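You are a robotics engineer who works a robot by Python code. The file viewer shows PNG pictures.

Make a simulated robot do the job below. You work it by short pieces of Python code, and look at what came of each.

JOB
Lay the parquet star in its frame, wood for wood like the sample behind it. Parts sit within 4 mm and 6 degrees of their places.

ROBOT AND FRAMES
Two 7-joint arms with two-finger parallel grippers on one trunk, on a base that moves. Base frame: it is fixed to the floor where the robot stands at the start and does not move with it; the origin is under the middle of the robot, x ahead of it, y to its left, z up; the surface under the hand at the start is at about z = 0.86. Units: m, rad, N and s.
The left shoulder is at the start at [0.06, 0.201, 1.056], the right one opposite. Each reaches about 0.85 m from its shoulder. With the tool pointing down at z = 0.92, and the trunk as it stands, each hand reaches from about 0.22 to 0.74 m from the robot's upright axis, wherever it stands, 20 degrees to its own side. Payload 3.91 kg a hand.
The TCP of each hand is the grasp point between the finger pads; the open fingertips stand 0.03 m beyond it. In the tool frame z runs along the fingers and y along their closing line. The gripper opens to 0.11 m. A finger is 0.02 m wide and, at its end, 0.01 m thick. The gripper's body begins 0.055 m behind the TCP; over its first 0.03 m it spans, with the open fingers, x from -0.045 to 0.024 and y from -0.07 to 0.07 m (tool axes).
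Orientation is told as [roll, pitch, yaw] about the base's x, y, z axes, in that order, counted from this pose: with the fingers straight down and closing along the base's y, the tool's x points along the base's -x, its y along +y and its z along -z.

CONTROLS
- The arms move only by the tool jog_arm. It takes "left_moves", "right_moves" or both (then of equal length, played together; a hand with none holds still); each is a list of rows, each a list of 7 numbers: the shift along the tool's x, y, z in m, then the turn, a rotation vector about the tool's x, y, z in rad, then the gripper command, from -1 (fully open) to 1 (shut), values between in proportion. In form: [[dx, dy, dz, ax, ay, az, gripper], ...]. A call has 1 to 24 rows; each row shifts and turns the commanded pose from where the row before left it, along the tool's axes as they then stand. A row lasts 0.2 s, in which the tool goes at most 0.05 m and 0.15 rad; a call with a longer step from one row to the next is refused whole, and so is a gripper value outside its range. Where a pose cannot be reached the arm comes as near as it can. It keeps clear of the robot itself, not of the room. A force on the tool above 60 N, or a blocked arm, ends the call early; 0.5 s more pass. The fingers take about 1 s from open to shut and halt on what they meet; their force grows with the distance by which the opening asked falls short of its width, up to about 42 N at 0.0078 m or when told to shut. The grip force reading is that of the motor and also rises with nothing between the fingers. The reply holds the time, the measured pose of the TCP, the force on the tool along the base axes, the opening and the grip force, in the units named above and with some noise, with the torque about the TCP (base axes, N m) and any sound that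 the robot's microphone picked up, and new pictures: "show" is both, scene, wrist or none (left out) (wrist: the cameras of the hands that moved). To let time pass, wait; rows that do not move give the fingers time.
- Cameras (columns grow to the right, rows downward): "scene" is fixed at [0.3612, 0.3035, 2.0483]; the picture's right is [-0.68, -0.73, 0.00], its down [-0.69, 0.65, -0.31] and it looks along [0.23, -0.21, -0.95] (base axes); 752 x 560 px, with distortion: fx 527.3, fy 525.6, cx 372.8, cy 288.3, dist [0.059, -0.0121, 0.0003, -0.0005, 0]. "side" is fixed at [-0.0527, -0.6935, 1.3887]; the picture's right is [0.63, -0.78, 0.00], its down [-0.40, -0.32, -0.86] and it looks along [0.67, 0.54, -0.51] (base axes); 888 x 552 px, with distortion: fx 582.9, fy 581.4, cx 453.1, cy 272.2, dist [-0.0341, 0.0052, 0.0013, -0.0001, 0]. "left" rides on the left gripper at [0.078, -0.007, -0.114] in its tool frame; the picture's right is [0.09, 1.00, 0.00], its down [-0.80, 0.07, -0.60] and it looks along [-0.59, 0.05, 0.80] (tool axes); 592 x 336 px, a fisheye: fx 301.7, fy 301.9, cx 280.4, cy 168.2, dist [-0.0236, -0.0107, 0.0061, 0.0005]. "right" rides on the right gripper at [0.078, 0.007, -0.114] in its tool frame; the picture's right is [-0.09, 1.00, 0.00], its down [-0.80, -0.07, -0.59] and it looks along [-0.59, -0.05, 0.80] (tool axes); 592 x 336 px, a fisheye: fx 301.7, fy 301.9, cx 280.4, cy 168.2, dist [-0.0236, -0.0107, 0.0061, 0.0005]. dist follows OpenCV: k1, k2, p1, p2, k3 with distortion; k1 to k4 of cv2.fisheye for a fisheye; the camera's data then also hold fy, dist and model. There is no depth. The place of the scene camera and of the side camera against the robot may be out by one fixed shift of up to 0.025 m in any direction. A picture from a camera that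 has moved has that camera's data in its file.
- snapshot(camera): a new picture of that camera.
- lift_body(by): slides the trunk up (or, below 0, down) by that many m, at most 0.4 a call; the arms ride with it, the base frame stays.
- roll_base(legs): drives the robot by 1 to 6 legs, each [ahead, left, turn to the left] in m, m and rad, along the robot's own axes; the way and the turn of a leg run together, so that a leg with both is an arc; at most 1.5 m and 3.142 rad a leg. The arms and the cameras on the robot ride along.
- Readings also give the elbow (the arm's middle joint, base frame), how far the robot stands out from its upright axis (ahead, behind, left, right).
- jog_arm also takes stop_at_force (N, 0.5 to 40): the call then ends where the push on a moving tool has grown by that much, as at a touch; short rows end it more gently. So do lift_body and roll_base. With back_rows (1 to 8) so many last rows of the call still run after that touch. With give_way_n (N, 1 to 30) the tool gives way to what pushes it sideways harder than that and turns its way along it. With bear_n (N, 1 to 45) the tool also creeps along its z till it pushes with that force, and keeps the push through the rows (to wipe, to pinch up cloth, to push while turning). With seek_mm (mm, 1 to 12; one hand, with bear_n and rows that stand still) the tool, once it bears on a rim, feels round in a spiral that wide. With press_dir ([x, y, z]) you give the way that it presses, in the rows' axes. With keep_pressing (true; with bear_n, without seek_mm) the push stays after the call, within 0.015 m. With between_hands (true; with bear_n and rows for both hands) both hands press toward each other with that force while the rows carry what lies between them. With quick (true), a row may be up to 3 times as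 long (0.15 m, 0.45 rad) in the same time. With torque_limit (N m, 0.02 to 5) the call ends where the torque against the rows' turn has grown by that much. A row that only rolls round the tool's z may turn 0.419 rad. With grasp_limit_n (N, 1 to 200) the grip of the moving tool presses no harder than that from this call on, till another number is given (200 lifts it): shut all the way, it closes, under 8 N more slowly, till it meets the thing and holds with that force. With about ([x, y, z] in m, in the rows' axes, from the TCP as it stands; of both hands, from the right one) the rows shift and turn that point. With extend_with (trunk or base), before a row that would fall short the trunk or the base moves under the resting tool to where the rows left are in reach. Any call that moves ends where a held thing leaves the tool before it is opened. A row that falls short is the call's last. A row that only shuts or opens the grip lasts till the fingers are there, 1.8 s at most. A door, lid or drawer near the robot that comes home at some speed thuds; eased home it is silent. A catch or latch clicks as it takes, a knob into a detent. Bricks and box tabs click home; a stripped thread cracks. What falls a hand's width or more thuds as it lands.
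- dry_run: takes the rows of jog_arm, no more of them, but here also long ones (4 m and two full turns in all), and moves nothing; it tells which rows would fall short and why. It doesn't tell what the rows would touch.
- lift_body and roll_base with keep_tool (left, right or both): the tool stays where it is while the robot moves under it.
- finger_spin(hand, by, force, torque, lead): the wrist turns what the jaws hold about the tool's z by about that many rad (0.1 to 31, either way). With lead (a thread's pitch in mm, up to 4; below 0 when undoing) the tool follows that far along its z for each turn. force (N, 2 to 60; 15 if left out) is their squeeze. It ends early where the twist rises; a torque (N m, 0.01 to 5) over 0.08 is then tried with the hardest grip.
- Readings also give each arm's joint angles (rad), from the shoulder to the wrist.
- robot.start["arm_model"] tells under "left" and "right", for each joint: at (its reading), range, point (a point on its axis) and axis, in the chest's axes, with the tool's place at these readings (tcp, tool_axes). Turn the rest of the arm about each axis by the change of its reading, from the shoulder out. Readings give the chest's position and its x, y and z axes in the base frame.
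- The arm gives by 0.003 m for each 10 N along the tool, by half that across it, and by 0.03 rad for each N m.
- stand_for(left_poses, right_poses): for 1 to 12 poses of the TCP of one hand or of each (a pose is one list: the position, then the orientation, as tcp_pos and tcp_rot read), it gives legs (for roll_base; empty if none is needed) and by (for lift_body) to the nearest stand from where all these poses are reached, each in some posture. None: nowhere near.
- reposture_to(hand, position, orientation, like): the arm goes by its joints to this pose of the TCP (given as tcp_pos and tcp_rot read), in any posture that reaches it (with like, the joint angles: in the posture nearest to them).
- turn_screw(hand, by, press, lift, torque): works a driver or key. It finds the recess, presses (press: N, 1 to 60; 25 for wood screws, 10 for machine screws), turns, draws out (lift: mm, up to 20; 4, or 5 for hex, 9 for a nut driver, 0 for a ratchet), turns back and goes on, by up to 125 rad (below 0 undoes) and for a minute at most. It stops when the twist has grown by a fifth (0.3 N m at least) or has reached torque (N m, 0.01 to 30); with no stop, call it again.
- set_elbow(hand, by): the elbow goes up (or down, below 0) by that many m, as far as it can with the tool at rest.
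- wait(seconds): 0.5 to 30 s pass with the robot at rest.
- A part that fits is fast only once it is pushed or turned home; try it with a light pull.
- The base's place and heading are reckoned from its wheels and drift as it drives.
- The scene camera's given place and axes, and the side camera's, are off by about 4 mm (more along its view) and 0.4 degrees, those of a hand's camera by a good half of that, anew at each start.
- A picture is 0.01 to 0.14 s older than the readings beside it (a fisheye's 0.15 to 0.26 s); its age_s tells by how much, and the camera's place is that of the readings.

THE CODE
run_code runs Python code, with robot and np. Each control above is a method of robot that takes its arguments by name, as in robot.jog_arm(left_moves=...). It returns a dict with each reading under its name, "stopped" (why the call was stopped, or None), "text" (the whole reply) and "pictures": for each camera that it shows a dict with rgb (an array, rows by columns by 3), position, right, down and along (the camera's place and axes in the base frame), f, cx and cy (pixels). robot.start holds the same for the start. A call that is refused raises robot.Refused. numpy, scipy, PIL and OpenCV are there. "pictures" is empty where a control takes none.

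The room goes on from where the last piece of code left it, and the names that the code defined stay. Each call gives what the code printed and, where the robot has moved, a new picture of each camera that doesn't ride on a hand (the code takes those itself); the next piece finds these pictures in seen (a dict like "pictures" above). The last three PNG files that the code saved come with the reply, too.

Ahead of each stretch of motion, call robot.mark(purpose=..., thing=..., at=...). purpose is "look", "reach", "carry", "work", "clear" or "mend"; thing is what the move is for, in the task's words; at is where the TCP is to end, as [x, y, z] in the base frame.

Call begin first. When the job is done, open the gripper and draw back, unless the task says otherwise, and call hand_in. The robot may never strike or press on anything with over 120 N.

Request:
begin()

```text
The code runs in /workdir/runs/start0.
time_s: 0.0
left_tcp_pos: [0.4384, 0.0858, 1.1606]
left_tcp_rot: [0.0, 0.001, 0.0]
left_ft_force: [0.1, -0.1, 0.0]
left_wrist_torque: [0.0, -0.04, 0.0]
left_opening: 0.1102
left_gripper_force: 0.1
left_joint angles: [-0.464, 0.384, 0.077, 1.384, -0.328, 1.56, 0.574]
left_elbow: [0.1724, 0.2569, 1.3688]
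right_tcp_pos: [0.3975, -0.2041, 1.2049]
right_tcp_rot: [0.002, 0.0, -0.002]
right_ft_force: [0.5, -0.2, 0.5]
right_wrist_torque: [-0.01, 0.01, 0.0]
right_opening: 0.1099
right_gripper_force: 0.0
right_joint angles: [-0.079, 0.133, 0.304, 1.449, -0.367, 1.693, 0.363]
right_elbow: [0.1, -0.3138, 1.3726]
trunk travel left (down, up): [-0.5, 0.09]
robot x, y, heading: [-0.0004, -0.0049, -0.002]
stands out: [0.489, 0.287, 0.33, 0.387]
chest position: [0.0022, 0.0012, 1.0558]
chest axes: [[1.0, 0.0, -0.0015], [0.0, 1.0, 0.0003], [0.0015, -0.0003, 1.0]]
at 0 s; pictures: scene, side
```

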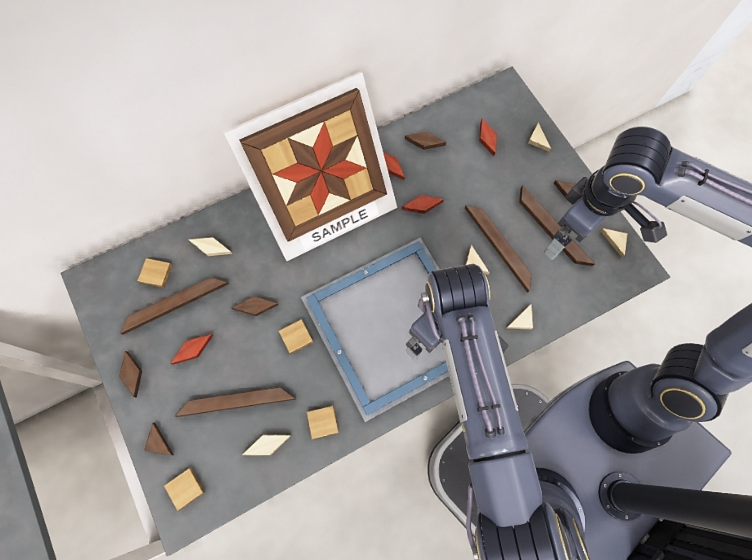

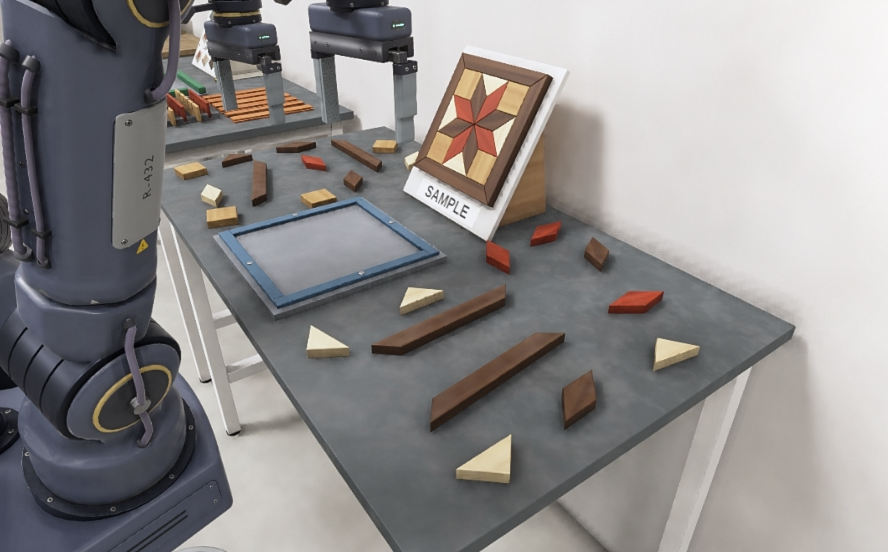

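```python
import cv2, os
from PIL import Image
print(robot.start.keys())
print(robot.start['arm_model'])
P={}
for c in ['scene','side','left','right']:
    r=robot.snapshot(camera=c)
    print(r.keys())
    P[c]=r['pictures'][c]
    print(c,{k:v for k,v in P[c].items() if k!='rgb'})
def save(name,img,s=1):
    im=Image.fromarray(img)
    if s!=1: im=im.resize((int(im.width*s),int(im.height*s)),Image.BICUBIC)
    im.save(name)
save('l.png',P['left']['rgb'],2);save('r.png',P['right']['rgb'],2)
save('sc.png',P['scene']['rgb'],2.5)
```

```text
dict_keys(['stopped', 'text', 'time_s', 'left_tcp_pos', 'left_tcp_rot', 'left_ft_force', 'left_wrist_torque', 'left_opening', 'left_gripper_force', 'left_joint angles', 'left_elbow', 'right_tcp_pos', 'right_tcp_rot', 'right_ft_force', 'right_wrist_torque', 'right_opening', 'right_gripper_force', 'right_joint angles', 'right_elbow', 'trunk travel left (down, up)', 'robot x, y, heading', 'stands out', 'chest position', 'chest axes', 'pictures', 'arm_model'])
{'left': {'at': [-0.46408, 0.38432, 0.07767, 1.38492, -0.32812, 1.55963, 0.57334], 'range': [[-2.25147, 2.25147], [-1.46608, 2.05949], [-2.56563, 2.56563], [0.03491, 2.6529], [-2.86234, 2.86234], [-2.00713, 2.00713], [-3.00197, 3.00197]], 'point': [[0.0586, 0.1465, -0.1509], [0.0584, 0.2017, 0.0003], [0.0922, 0.218, 0.0944], [0.1712, 0.256, 0.3142], [0.2551, 0.2018, 0.3133], [0.4333, 0.0868, 0.3113], [0.4335, 0.0867, 0.2413]], 'axis': [[-0.0014, 0.3432, 0.9393], [0.4481, 0.8399, -0.3062], [-0.3339, -0.1605, -0.9289], [0.5111, 0.7972, -0.3214], [-0.8401, 0.5423, 0.0093], [0.5424, 0.8401, 0.0008], [-0.002, 0.0003, 1.0]], 'slides': [False, False, False, False, False, False, False], 'tcp': [0.4338, 0.0867, 0.1063], 'tool_axes': [[-1.0, -0.0001, -0.002], [-0.0001, 1.0, -0.0003], [0.002,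 -0.0003, -1.0]]}, 'right': {'at': [-0.07889, 0.13299, 0.30369, 1.44932, -0.366, 1.69227, 0.36268], 'range': [[-2.25147, 2.25147], [-1.46608, 2.05949], [-2.56563, 2.56563], [0.03491, 2.6529], [-2.86234, 2.86234], [-2.00713, 2.00713], [-3.00197, 3.00197]], 'point': [[0.0586, -0.1459, -0.1508], [0.0584, -0.2011, 0.0004], [0.0716, -0.2345, 0.0952], [0.1026, -0.3126, 0.3164], [0.1952, -0.2775, 0.3287], [0.3922, -0.2032, 0.3549], [0.3924, -0.2031, 0.2849]], 'axis': [[0.0014, 0.3426, -0.9395], [-0.0794, 0.9366, 0.3414], [0.1307, -0.3298, 0.935], [-0.3713, 0.8581, 0.3546], [0.9283, 0.3507, 0.1235], [-0.3533, 0.9355, -0.0006], [0.0025, 0.0004, -1.0]], 'slides': [False, False, False, False, False, False, False], 'tcp': [0.3927, -0.2031, 0.1499], 'tool_axes': [[-1.0, 0.0015, -0.0025], [0.0015, 1.0, 0.0003], [0.0025, 0.0004, -1.0]]}}
dict_keys(['stopped', 'text', 'taken', 'pictures'])
scene {'position': array([0.3612, 0.3035, 2.0483]), 'right': array([-0.6831, -0.7303,  0.    ]), 'down': array([-0.6945,  0.6496, -0.3093]), 'along': array([ 0.2259, -0.2113, -0.951 ]), 'f': 527.3, 'cx': 372.8, 'cy': 288.3, 'fy': 525.6, 'dist': array([ 0.059 , -0.0121,  0.0003, -0.0005,  0.    ]), 'model': 'radial', 'age_s': 0.078}
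dict_keys(['stopped', 'text', 'taken', 'pictures'])
side {'position': array([-0.0527, -0.6935,  1.3887]), 'right': array([ 0.6265, -0.7794,  0.    ]), 'down': array([-0.3968, -0.319 , -0.8607]), 'along': array([ 0.6708,  0.5393, -0.5091]), 'f': 582.9, 'cx': 453.1, 'cy': 272.2, 'fy': 581.4, 'dist': array([-0.0341,  0.0052,  0.0013, -0.0001,  0.    ]), 'model': 'radial', 'age_s': 0.119}
dict_keys(['stopped', 'text', 'taken', 'pictures'])
left {'position': array([0.3591, 0.08  , 1.2749]), 'right': array([-8.680e-02,  9.962e-01,  5.000e-04]), 'down': array([0.802 , 0.0696, 0.5933]), 'along': array([ 0.591 ,  0.0518, -0.805 ]), 'f': 301.7, 'cx': 280.4, 'cy': 168.2, 'fy': 301.9, 'dist': array([-0.0236, -0.0107,  0.0061,  0.0005]), 'model': 'fisheye', 'age_s': 0.213}
dict_keys(['stopped', 'text', 'taken', 'pictures'])
right {'position': array([ 0.319 , -0.1973,  1.3182]), 'right': array([9.010e-02, 9.959e-01, 2.000e-04]), 'down': array([ 0.8015, -0.0727,  0.5935]), 'along': array([ 0.5911, -0.0533, -0.8048]), 'f': 301.7, 'cx': 280.4, 'cy': 168.2, 'fy': 301.9, 'dist': array([-0.0236, -0.0107,  0.0061,  0.0005]), 'model': 'fisheye', 'age_s': 0.213}
at 0 s; pictures: l.png, r.png, sc.png
```

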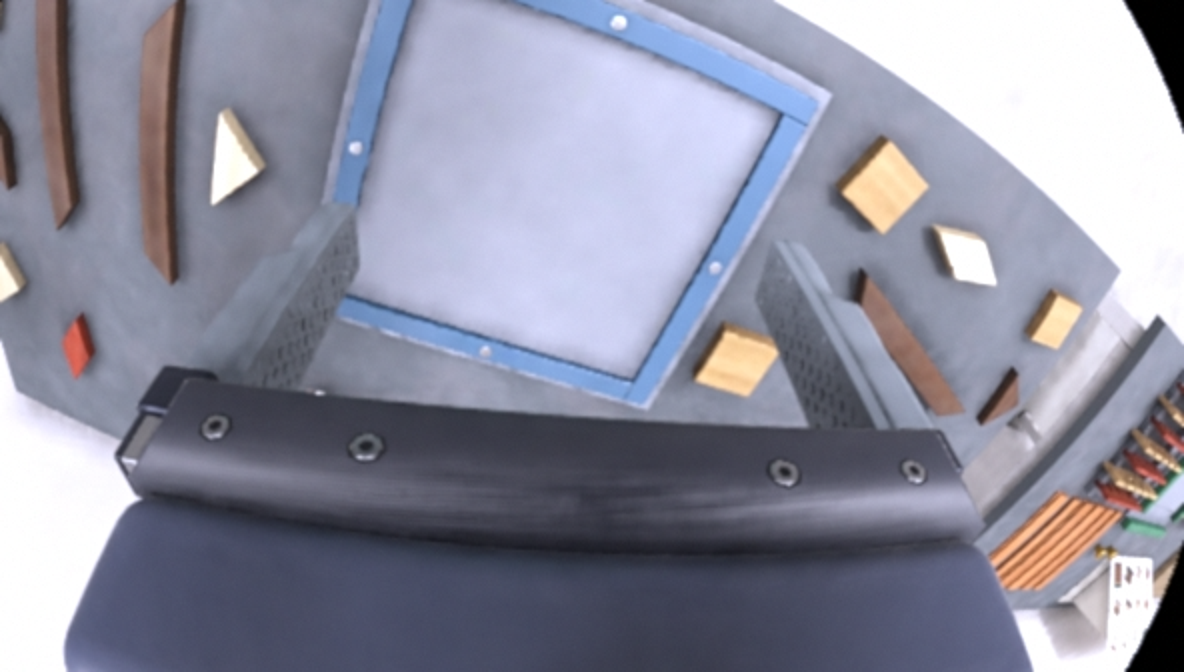

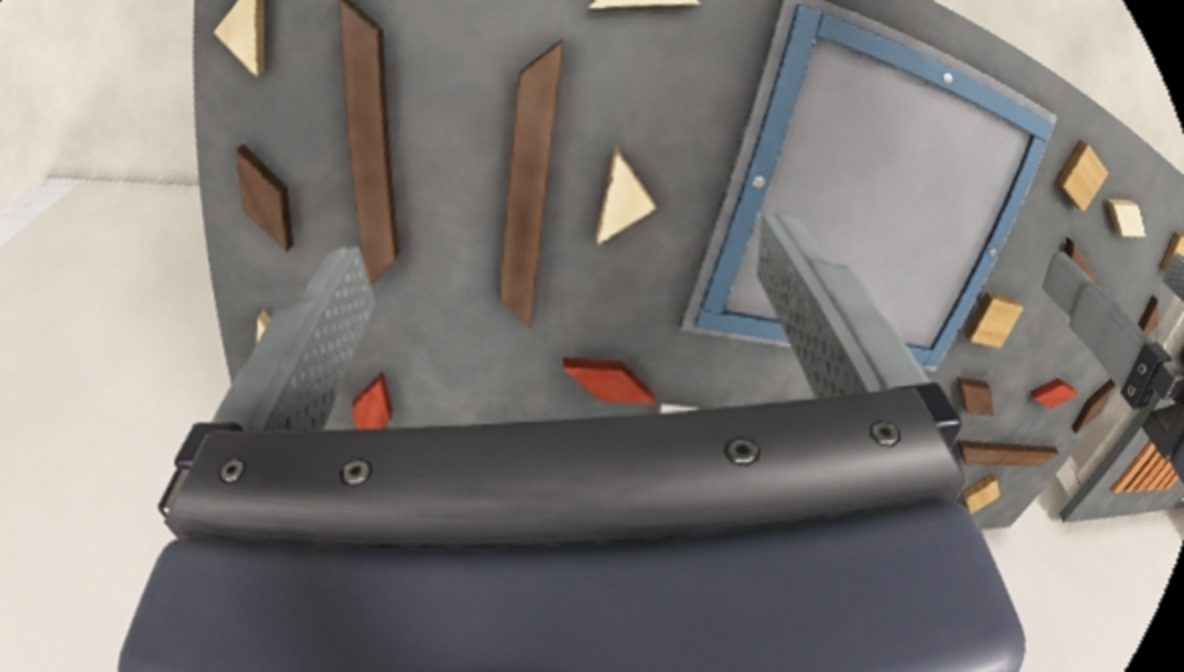

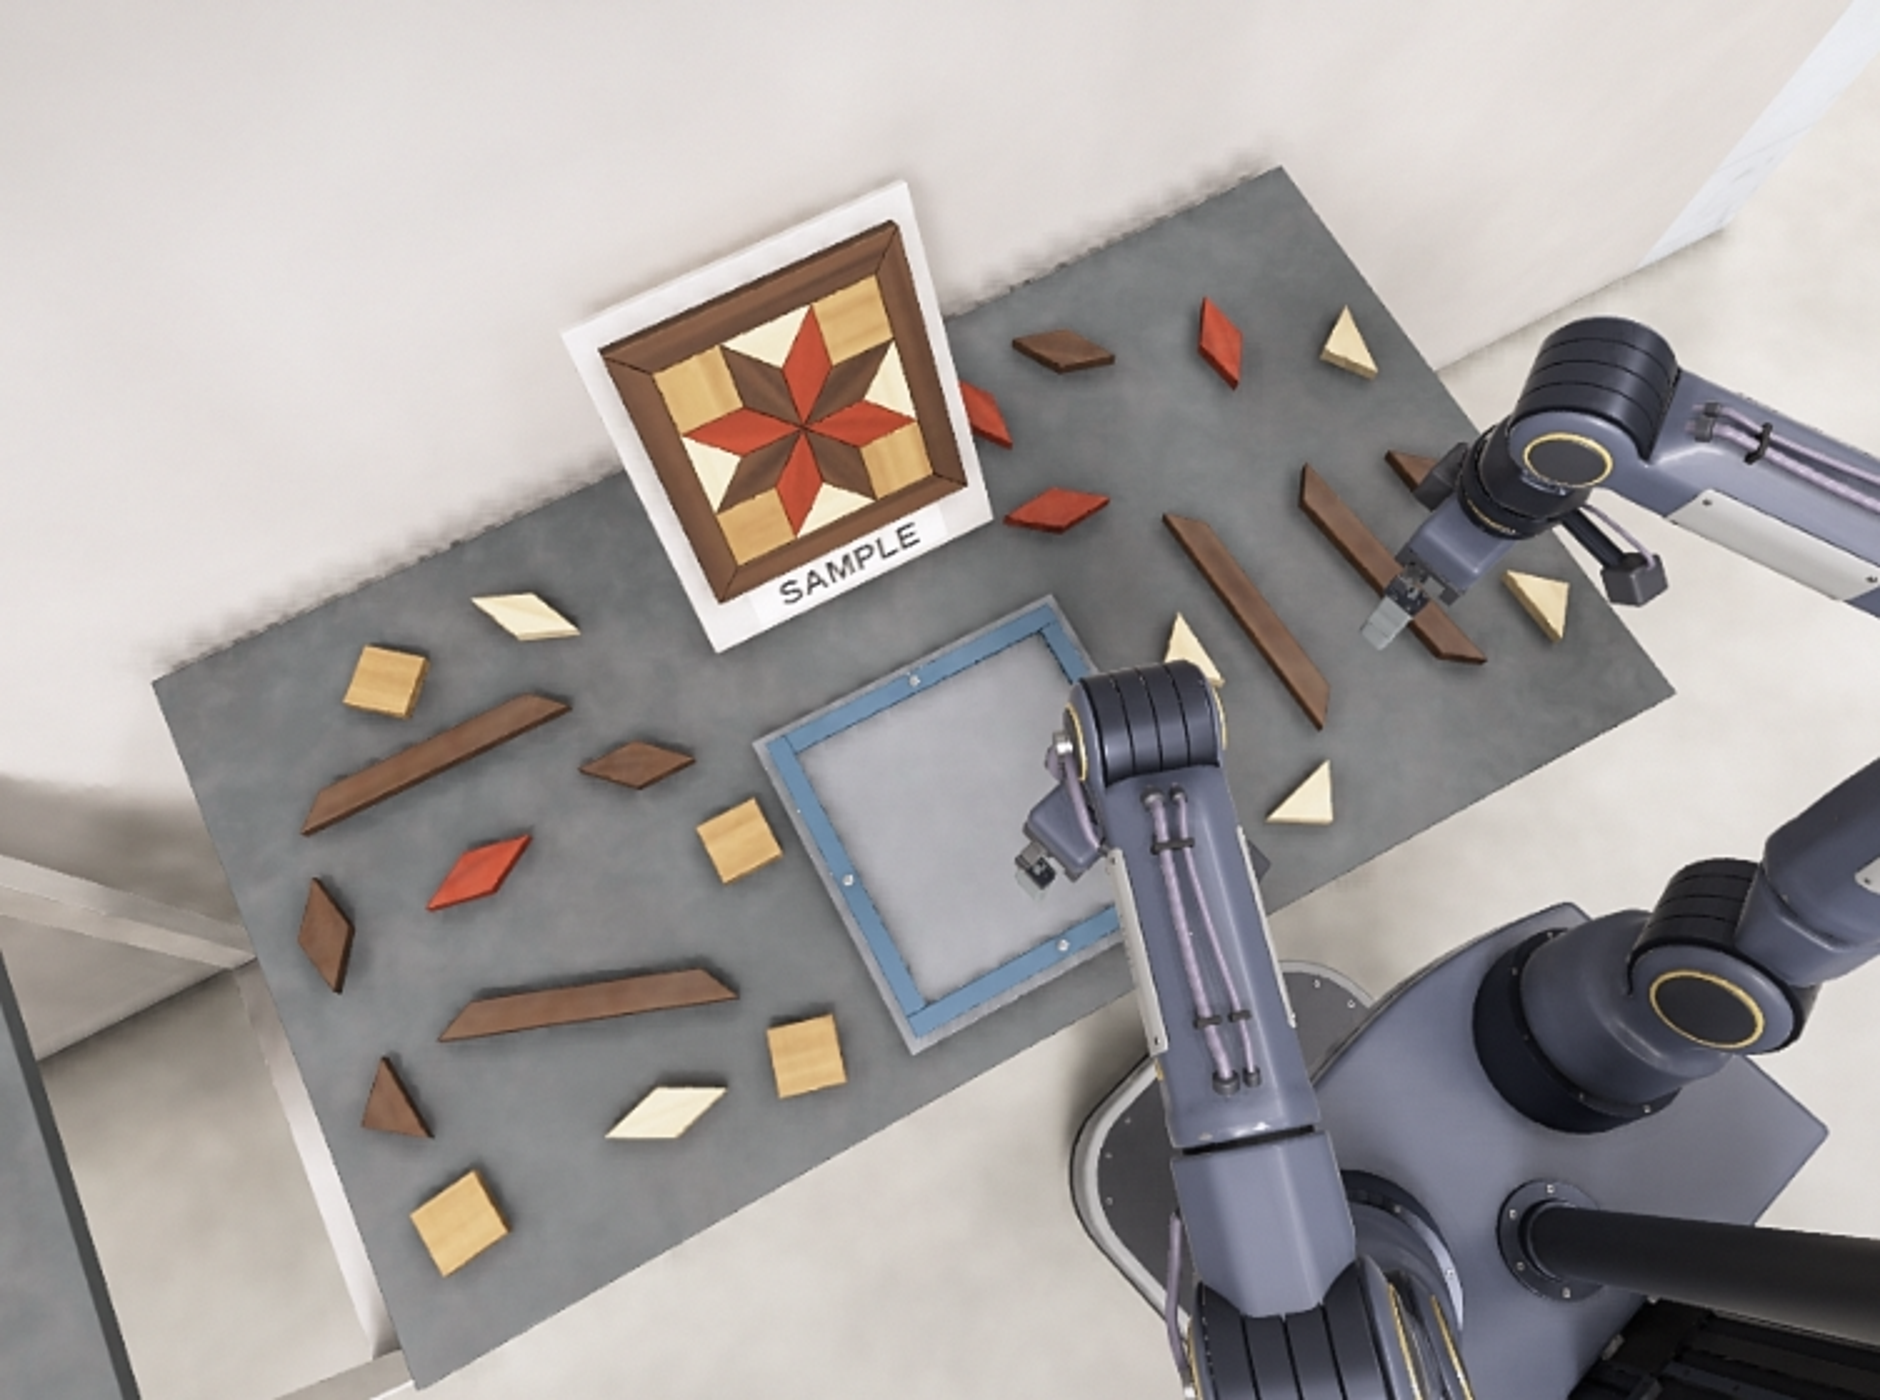

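```python
from scipy.spatial.transform import Rotation as Rot
from scipy.optimize import least_squares
def camR(p): return np.array([p['right'],p['down'],p['along']],float)
def proj(p,X):
    X=np.asarray(X,float); sh=X.shape[:-1]; X=X.reshape(-1,3)
    c=(X-p['position'])@camR(p).T
    d=p['dist']
    if p['model']=='fisheye':
        r=np.hypot(c[:,0],c[:,1]); th=np.arctan2(r,c[:,2])
        td=th*(1+d[0]*th**2+d[1]*th**4+d[2]*th**6+d[3]*th**8)
        s=td/np.maximum(r,1e-12)
        x=c[:,0]*s;y=c[:,1]*s
    else:
        a=c[:,0]/c[:,2];b=c[:,1]/c[:,2];r2=a*a+b*b
        k=1+d[0]*r2+d[1]*r2**2+d[4]*r2**3
        x=a*k+2*d[2]*a*b+d[3]*(r2+2*a*a); y=b*k+d[2]*(r2+2*b*b)+2*d[3]*a*b
    return np.stack([p['f']*x+p['cx'],p['fy']*y+p['cy']],-1).reshape(sh+(2,))
def ray(p,uv):
    uv=np.asarray(uv,float).reshape(-1,1,2)
    K=np.array([[p['f'],0,p['cx']],[0,p['fy'],p['cy']],[0,0,1]])
    if p['model']=='fisheye':
        x=(uv[:,0,0]-p['cx'])/p['f'];y=(uv[:,0,1]-p['cy'])/p['fy'];td=np.hypot(x,y);th=td.copy();d=p['dist']
        for i in range(20): th=td/(1+d[0]*th**2+d[1]*th**4+d[2]*th**6+d[3]*th**8)
        s=np.sin(th)/np.maximum(td,1e-12); v=np.stack([x*s,y*s,np.cos(th)],-1)
    else:
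        n=cv2.undistortPoints(uv,K,np.array(p['dist'],float))[:,0]; v=np.c_[n,np.ones(len(n))]
    v=v@np.linalg.inv(camR(p)).T
    return v/np.linalg.norm(v,axis=1)[:,None]
def hit(p,uv,z):
    v=ray(p,uv); t=(z-p['position'][2])/v[:,2]
    return p['position']+v*t[:,None]
def ortho(p,z,x0,x1,y0,y1,res=0.001,grid=0.05,interp=cv2.INTER_CUBIC):
    # up=+x, left=+y
    xs=np.arange(x1,x0,-res);ys=np.arange(y1,y0,-res)
    G=np.stack(list(np.meshgrid(xs,ys,indexing='ij'))+[np.full((len(xs),len(ys)),z)],-1)
    uv=proj(p,G).astype(np.float32)
    im=cv2.remap(p['rgb'],uv[...,0],uv[...,1],interp)
    if grid:
        for x in np.arange(np.ceil(x0/grid)*grid,x1,grid):
            r=int(round((x1-x)/res)); cv2.line(im,(0,r),(8,r),(0,255,0),1); cv2.putText(im,'%.2f'%x,(10,r+4),0,0.4,(0,255,0),1)
        for y in np.arange(np.ceil(y0/grid)*grid,y1,grid):
            c=int(round((y1-y)/res)); cv2.line(im,(c,0),(c,8),(0,255,0),1); cv2.putText(im,'%.2f'%y,(c-16,20),0,0.4,(0,255,0),1)
    return im
# average some pictures to cut the grain
def avg(c,n=6):
    ps=[robot.snapshot(camera=c)['pictures'][c] for i in range(n)]
    p=dict(ps[0]); p['rgb']=np.mean([q['rgb'].astype(float) for q in ps],0).round().astype(np.uint8)
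    for k in ['position','right','down','along']: p[k]=np.mean([q[k] for q in ps],0)
    return p,ps
P0={}
for c in ['scene','side','left','right']:
    P0[c],ps=avg(c); print(c,np.std([q['rgb'].astype(float) for q in ps],0).mean(), np.std([q['position'] for q in ps],0))
save('o_scene.png',ortho(P0['scene'],0.872,0.15,1.05,-0.65,0.85))
save('o_side.png',ortho(P0['side'],0.872,0.15,1.05,-0.65,0.85))
save('side.png',P0['side']['rgb'],2.2)
```

```text
scene 0.6630324803606804 [0.00000000e+00 5.55111512e-17 0.00000000e+00]
side 0.6634005485106884 [6.93889390e-18 1.11022302e-16 0.00000000e+00]
left 3.888755813631116 [0. 0. 0.]
right 5.519274680992102 [0. 0. 0.]
at 0 s; pictures: o_scene.png, o_side.png, side.png
```

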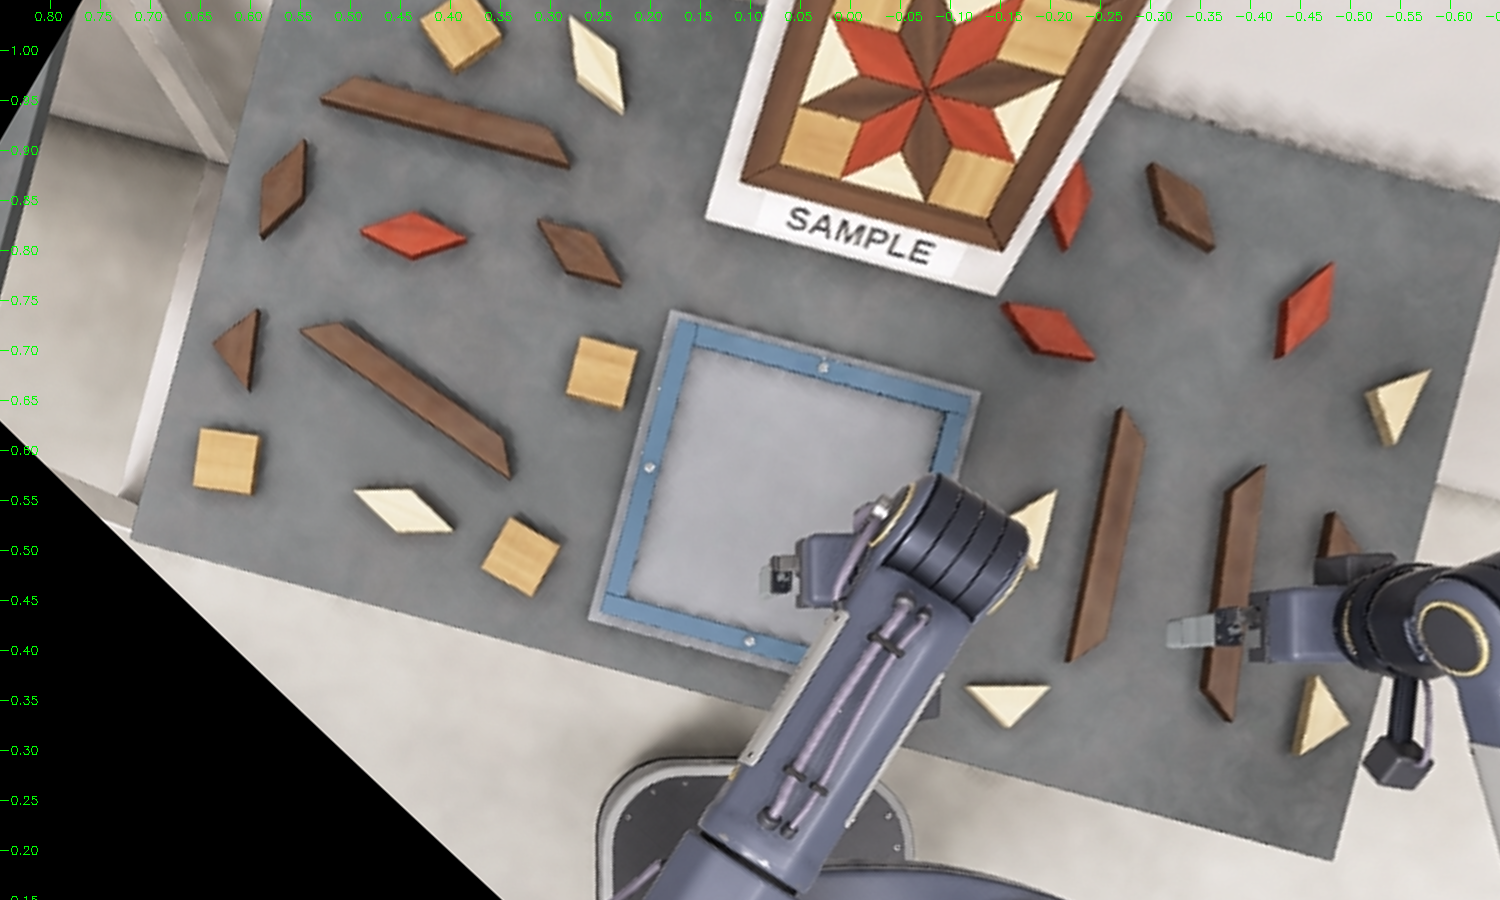

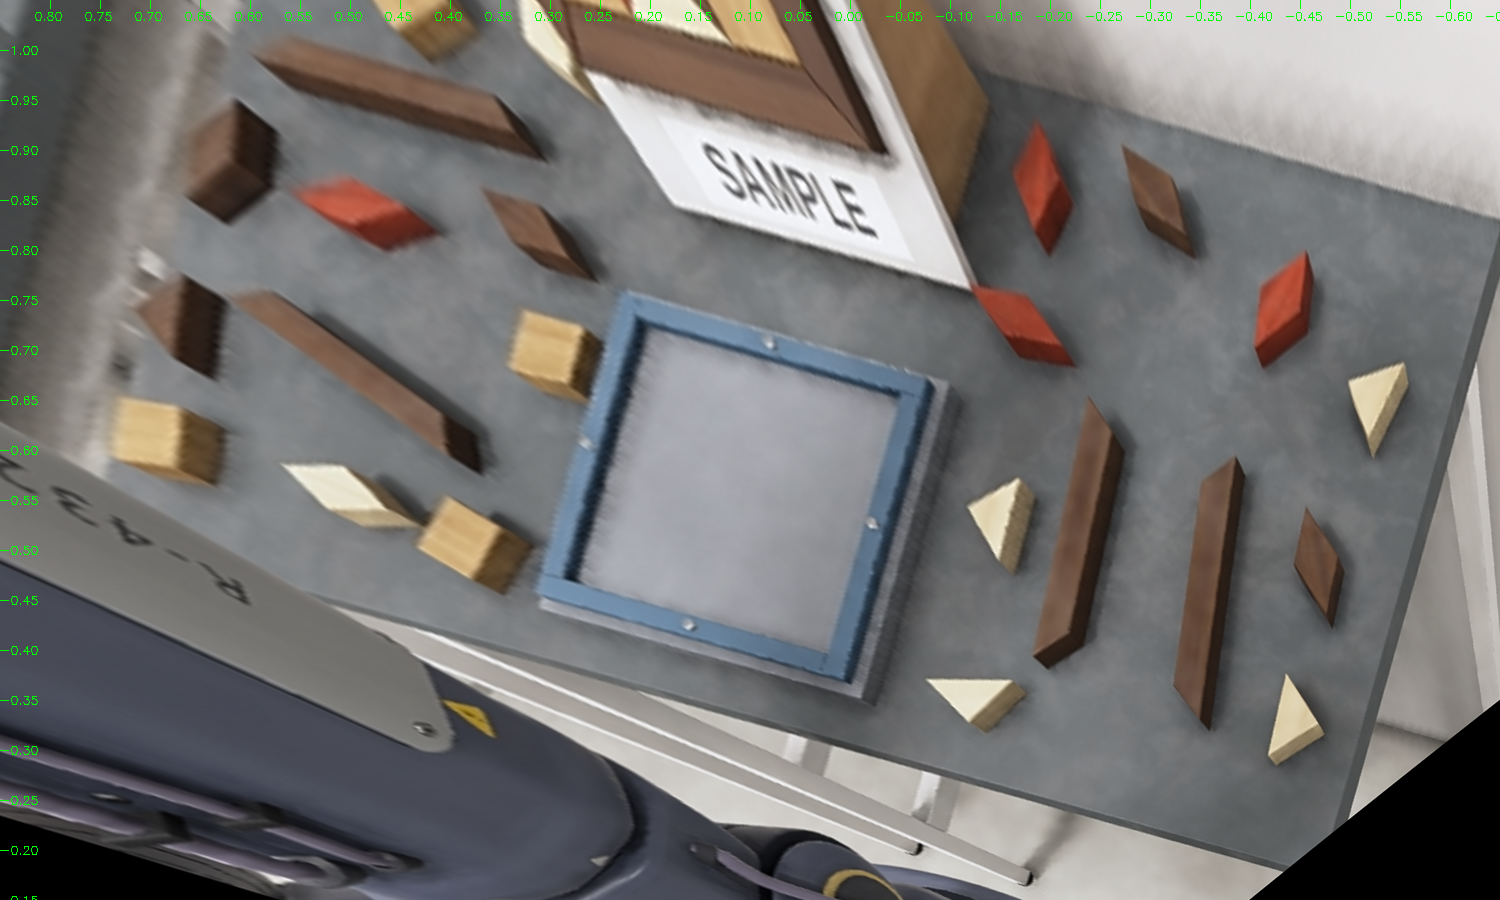

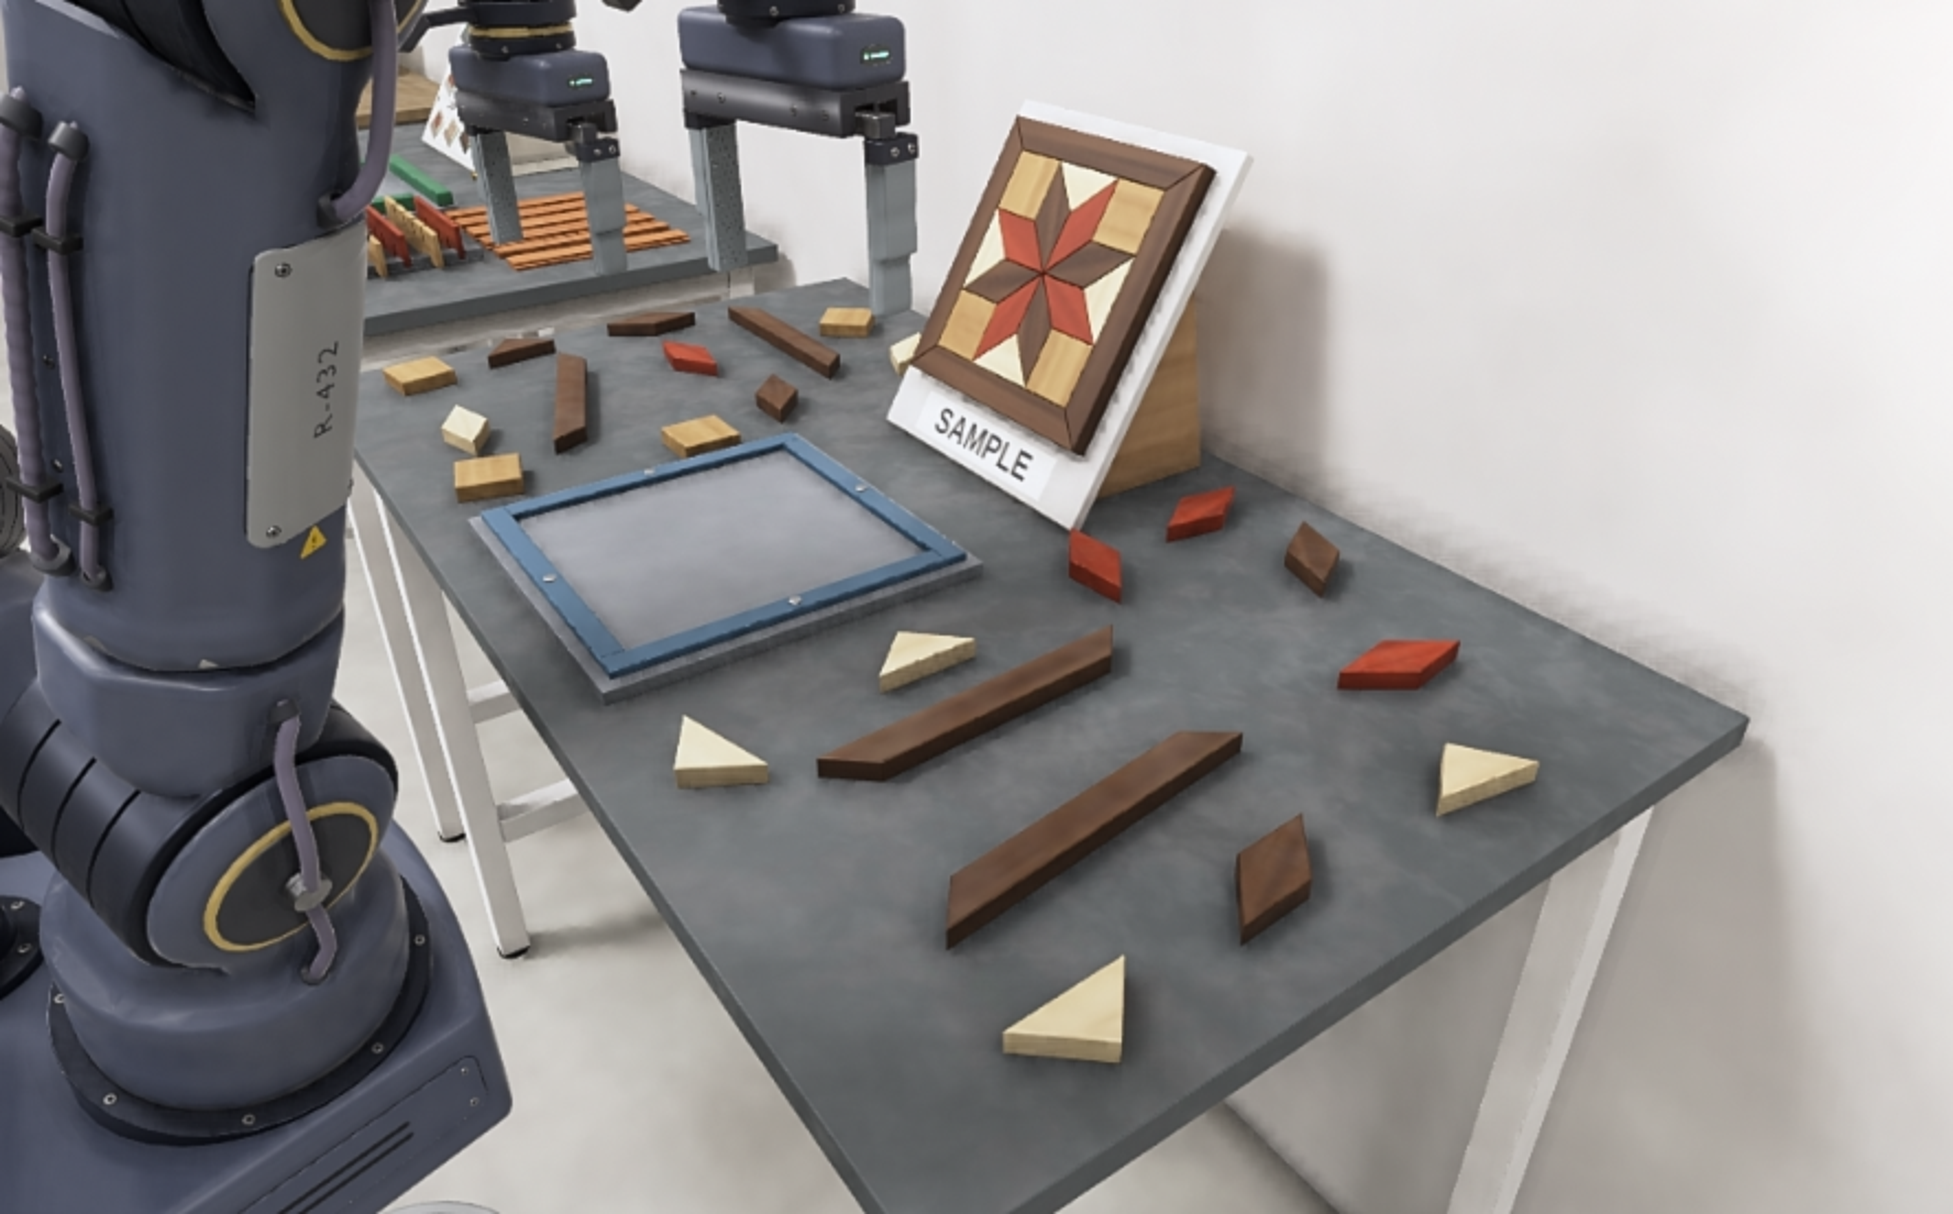

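```python
def tri(obs):
    A=np.zeros((3,3));b=np.zeros(3)
    for p,uv in obs:
        v=ray(p,uv)[0];M=np.eye(3)-np.outer(v,v);A+=M;b+=M@p['position']
    X=np.linalg.solve(A,b)
    return X,[np.round(proj(p,X)-uv,1) for p,uv in obs]
sc,sd=P0['scene'],P0['side']
print(tri([(sc,np.array([1570,903])/2.5),(sd,np.array([478,985])/2.2)]))
print(tri([(sc,np.array([1282,166])/2.5),(sd,np.array([1748,717])/2.2)]))
for z in [0.8,0.86,0.92]:
    print(z,hit(sc,np.array([[1570,903],[1490,935],[1400,990],[1320,1070],[1828,1133]])/2.5,z).round(3))
for z in [0.1,0.2,0.3]:
    print(z,hit(sc,np.array([[1070,1170],[1085,1110],[1140,1060],[1300,962],[1375,995]])/2.5,z).round(3))
for name,h,pos in [('S1','left',[1.02,0.39,0.9]),('Dd','left',[0.86,0.565,0.9]),('L1','left',[0.93,0.405,0.9]),('Dr','right',[0.85,-0.21,0.9]),('Dd','right',[0.843,-0.32,0.9])]:
    print(name,robot.stand_for(**{h+'_poses':[pos+[0,0,0]]}))
print(robot.stand_for(left_poses=[[1.02,0.39,0.9,0,0,0],[0.86,0.565,0.9,0,0,0],[0.55,0.07,0.9,0,0,0]],right_poses=[[0.85,-0.21,0.9,0,0,0],[0.843,-0.32,0.9,0,0,0],[0.645,-0.55,0.9,0,0,0],[0.55,0.07,0.9,0,0,0]]))
save('a.png',sc['rgb'][280:560,380:752],4)
save('b.png',sd['rgb'][150:552,0:450],3)
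save('c.png',sc['rgb'][250:560,0:260],4)
```

```text
(array([ 0.13312946, -0.23094191,  0.91738746]), [array([1.5, 2.6]), array([ 5.8, -2.1])])
(array([ 0.83886856, -0.65462837,  0.8712156 ]), [array([-0.6,  2.2]), array([ 3.4, -1.8])])
0.8 [[ 0.116 -0.289  0.8  ]
 [ 0.146 -0.211  0.8  ]
 [ 0.17  -0.111  0.8  ]
 [ 0.172 -0.003  0.8  ]
 [-0.162 -0.289  0.8  ]]
0.86 [[ 0.127 -0.26   0.86 ]
 [ 0.157 -0.186  0.86 ]
 [ 0.179 -0.091  0.86 ]
 [ 0.181  0.012  0.86 ]
 [-0.137 -0.261  0.86 ]]
0.92 [[ 0.139 -0.232  0.92 ]
 [ 0.167 -0.161  0.92 ]
 [ 0.188 -0.071  0.92 ]
 [ 0.19   0.027  0.92 ]
 [-0.112 -0.232  0.92 ]]
0.1 [[ 0.212  0.18   0.1  ]
 [ 0.254  0.109  0.1  ]
 [ 0.248  0.003  0.1  ]
 [ 0.186 -0.268  0.1  ]
 [ 0.082 -0.311  0.1  ]]
0.2 [[ 0.22   0.187  0.2  ]
 [ 0.259  0.119  0.2  ]
 [ 0.254  0.018  0.2  ]
 [ 0.195 -0.239  0.2  ]
 [ 0.096 -0.28   0.2  ]]
0.3 [[ 0.227  0.193  0.3  ]
 [ 0.265  0.129  0.3  ]
 [ 0.26   0.034  0.3  ]
 [ 0.204 -0.209  0.3  ]
 [ 0.111 -0.248  0.3  ]]
S1 {'stopped': None, 'text': 'legs: [[0.375, 0.375, 0.0], [0.0, 0.0, -1.047]]\nby: -0.2', 'legs': [[0.375, 0.375, 0.0], [0.0, 0.0, -1.047]], 'by': -0.2, 'pictures': {}}
Dd {'stopped': None, 'text': 'legs: [[0.375, 0.375, 0.0]]\nby: -0.2', 'legs': [[0.375, 0.375, 0.0]], 'by': -0.2, 'pictures': {}}
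L1 {'stopped': None, 'text': 'legs: [[0.375, 0.3, 0.0], [0.0, 0.0, -0.262]]\nby: -0.2', 'legs': [[0.375, 0.3, 0.0], [0.0, 0.0, -0.262]], 'by': -0.2, 'pictures': {}}
Dr {'stopped': None, 'text': 'legs: [[0.3, 0.075, 0.0], [0.0, 0.0, 0.262]]\nby: -0.2', 'legs': [[0.3, 0.075, 0.0], [0.0, 0.0, 0.262]], 'by': -0.2, 'pictures': {}}
Dd {'stopped': None, 'text': 'legs: [[0.3, 0.075, 0.0], [0.0, 0.0, 0.524]]\nby: -0.2', 'legs': [[0.3, 0.075, 0.0], [0.0, 0.0, 0.524]], 'by': -0.2, 'pictures': {}}
{'stopped': None, 'text': 'legs: None\nby: None', 'legs': None, 'by': None, 'pictures': {}}
at 0 s; pictures: scene, side, a.png, b.png, c.png
```

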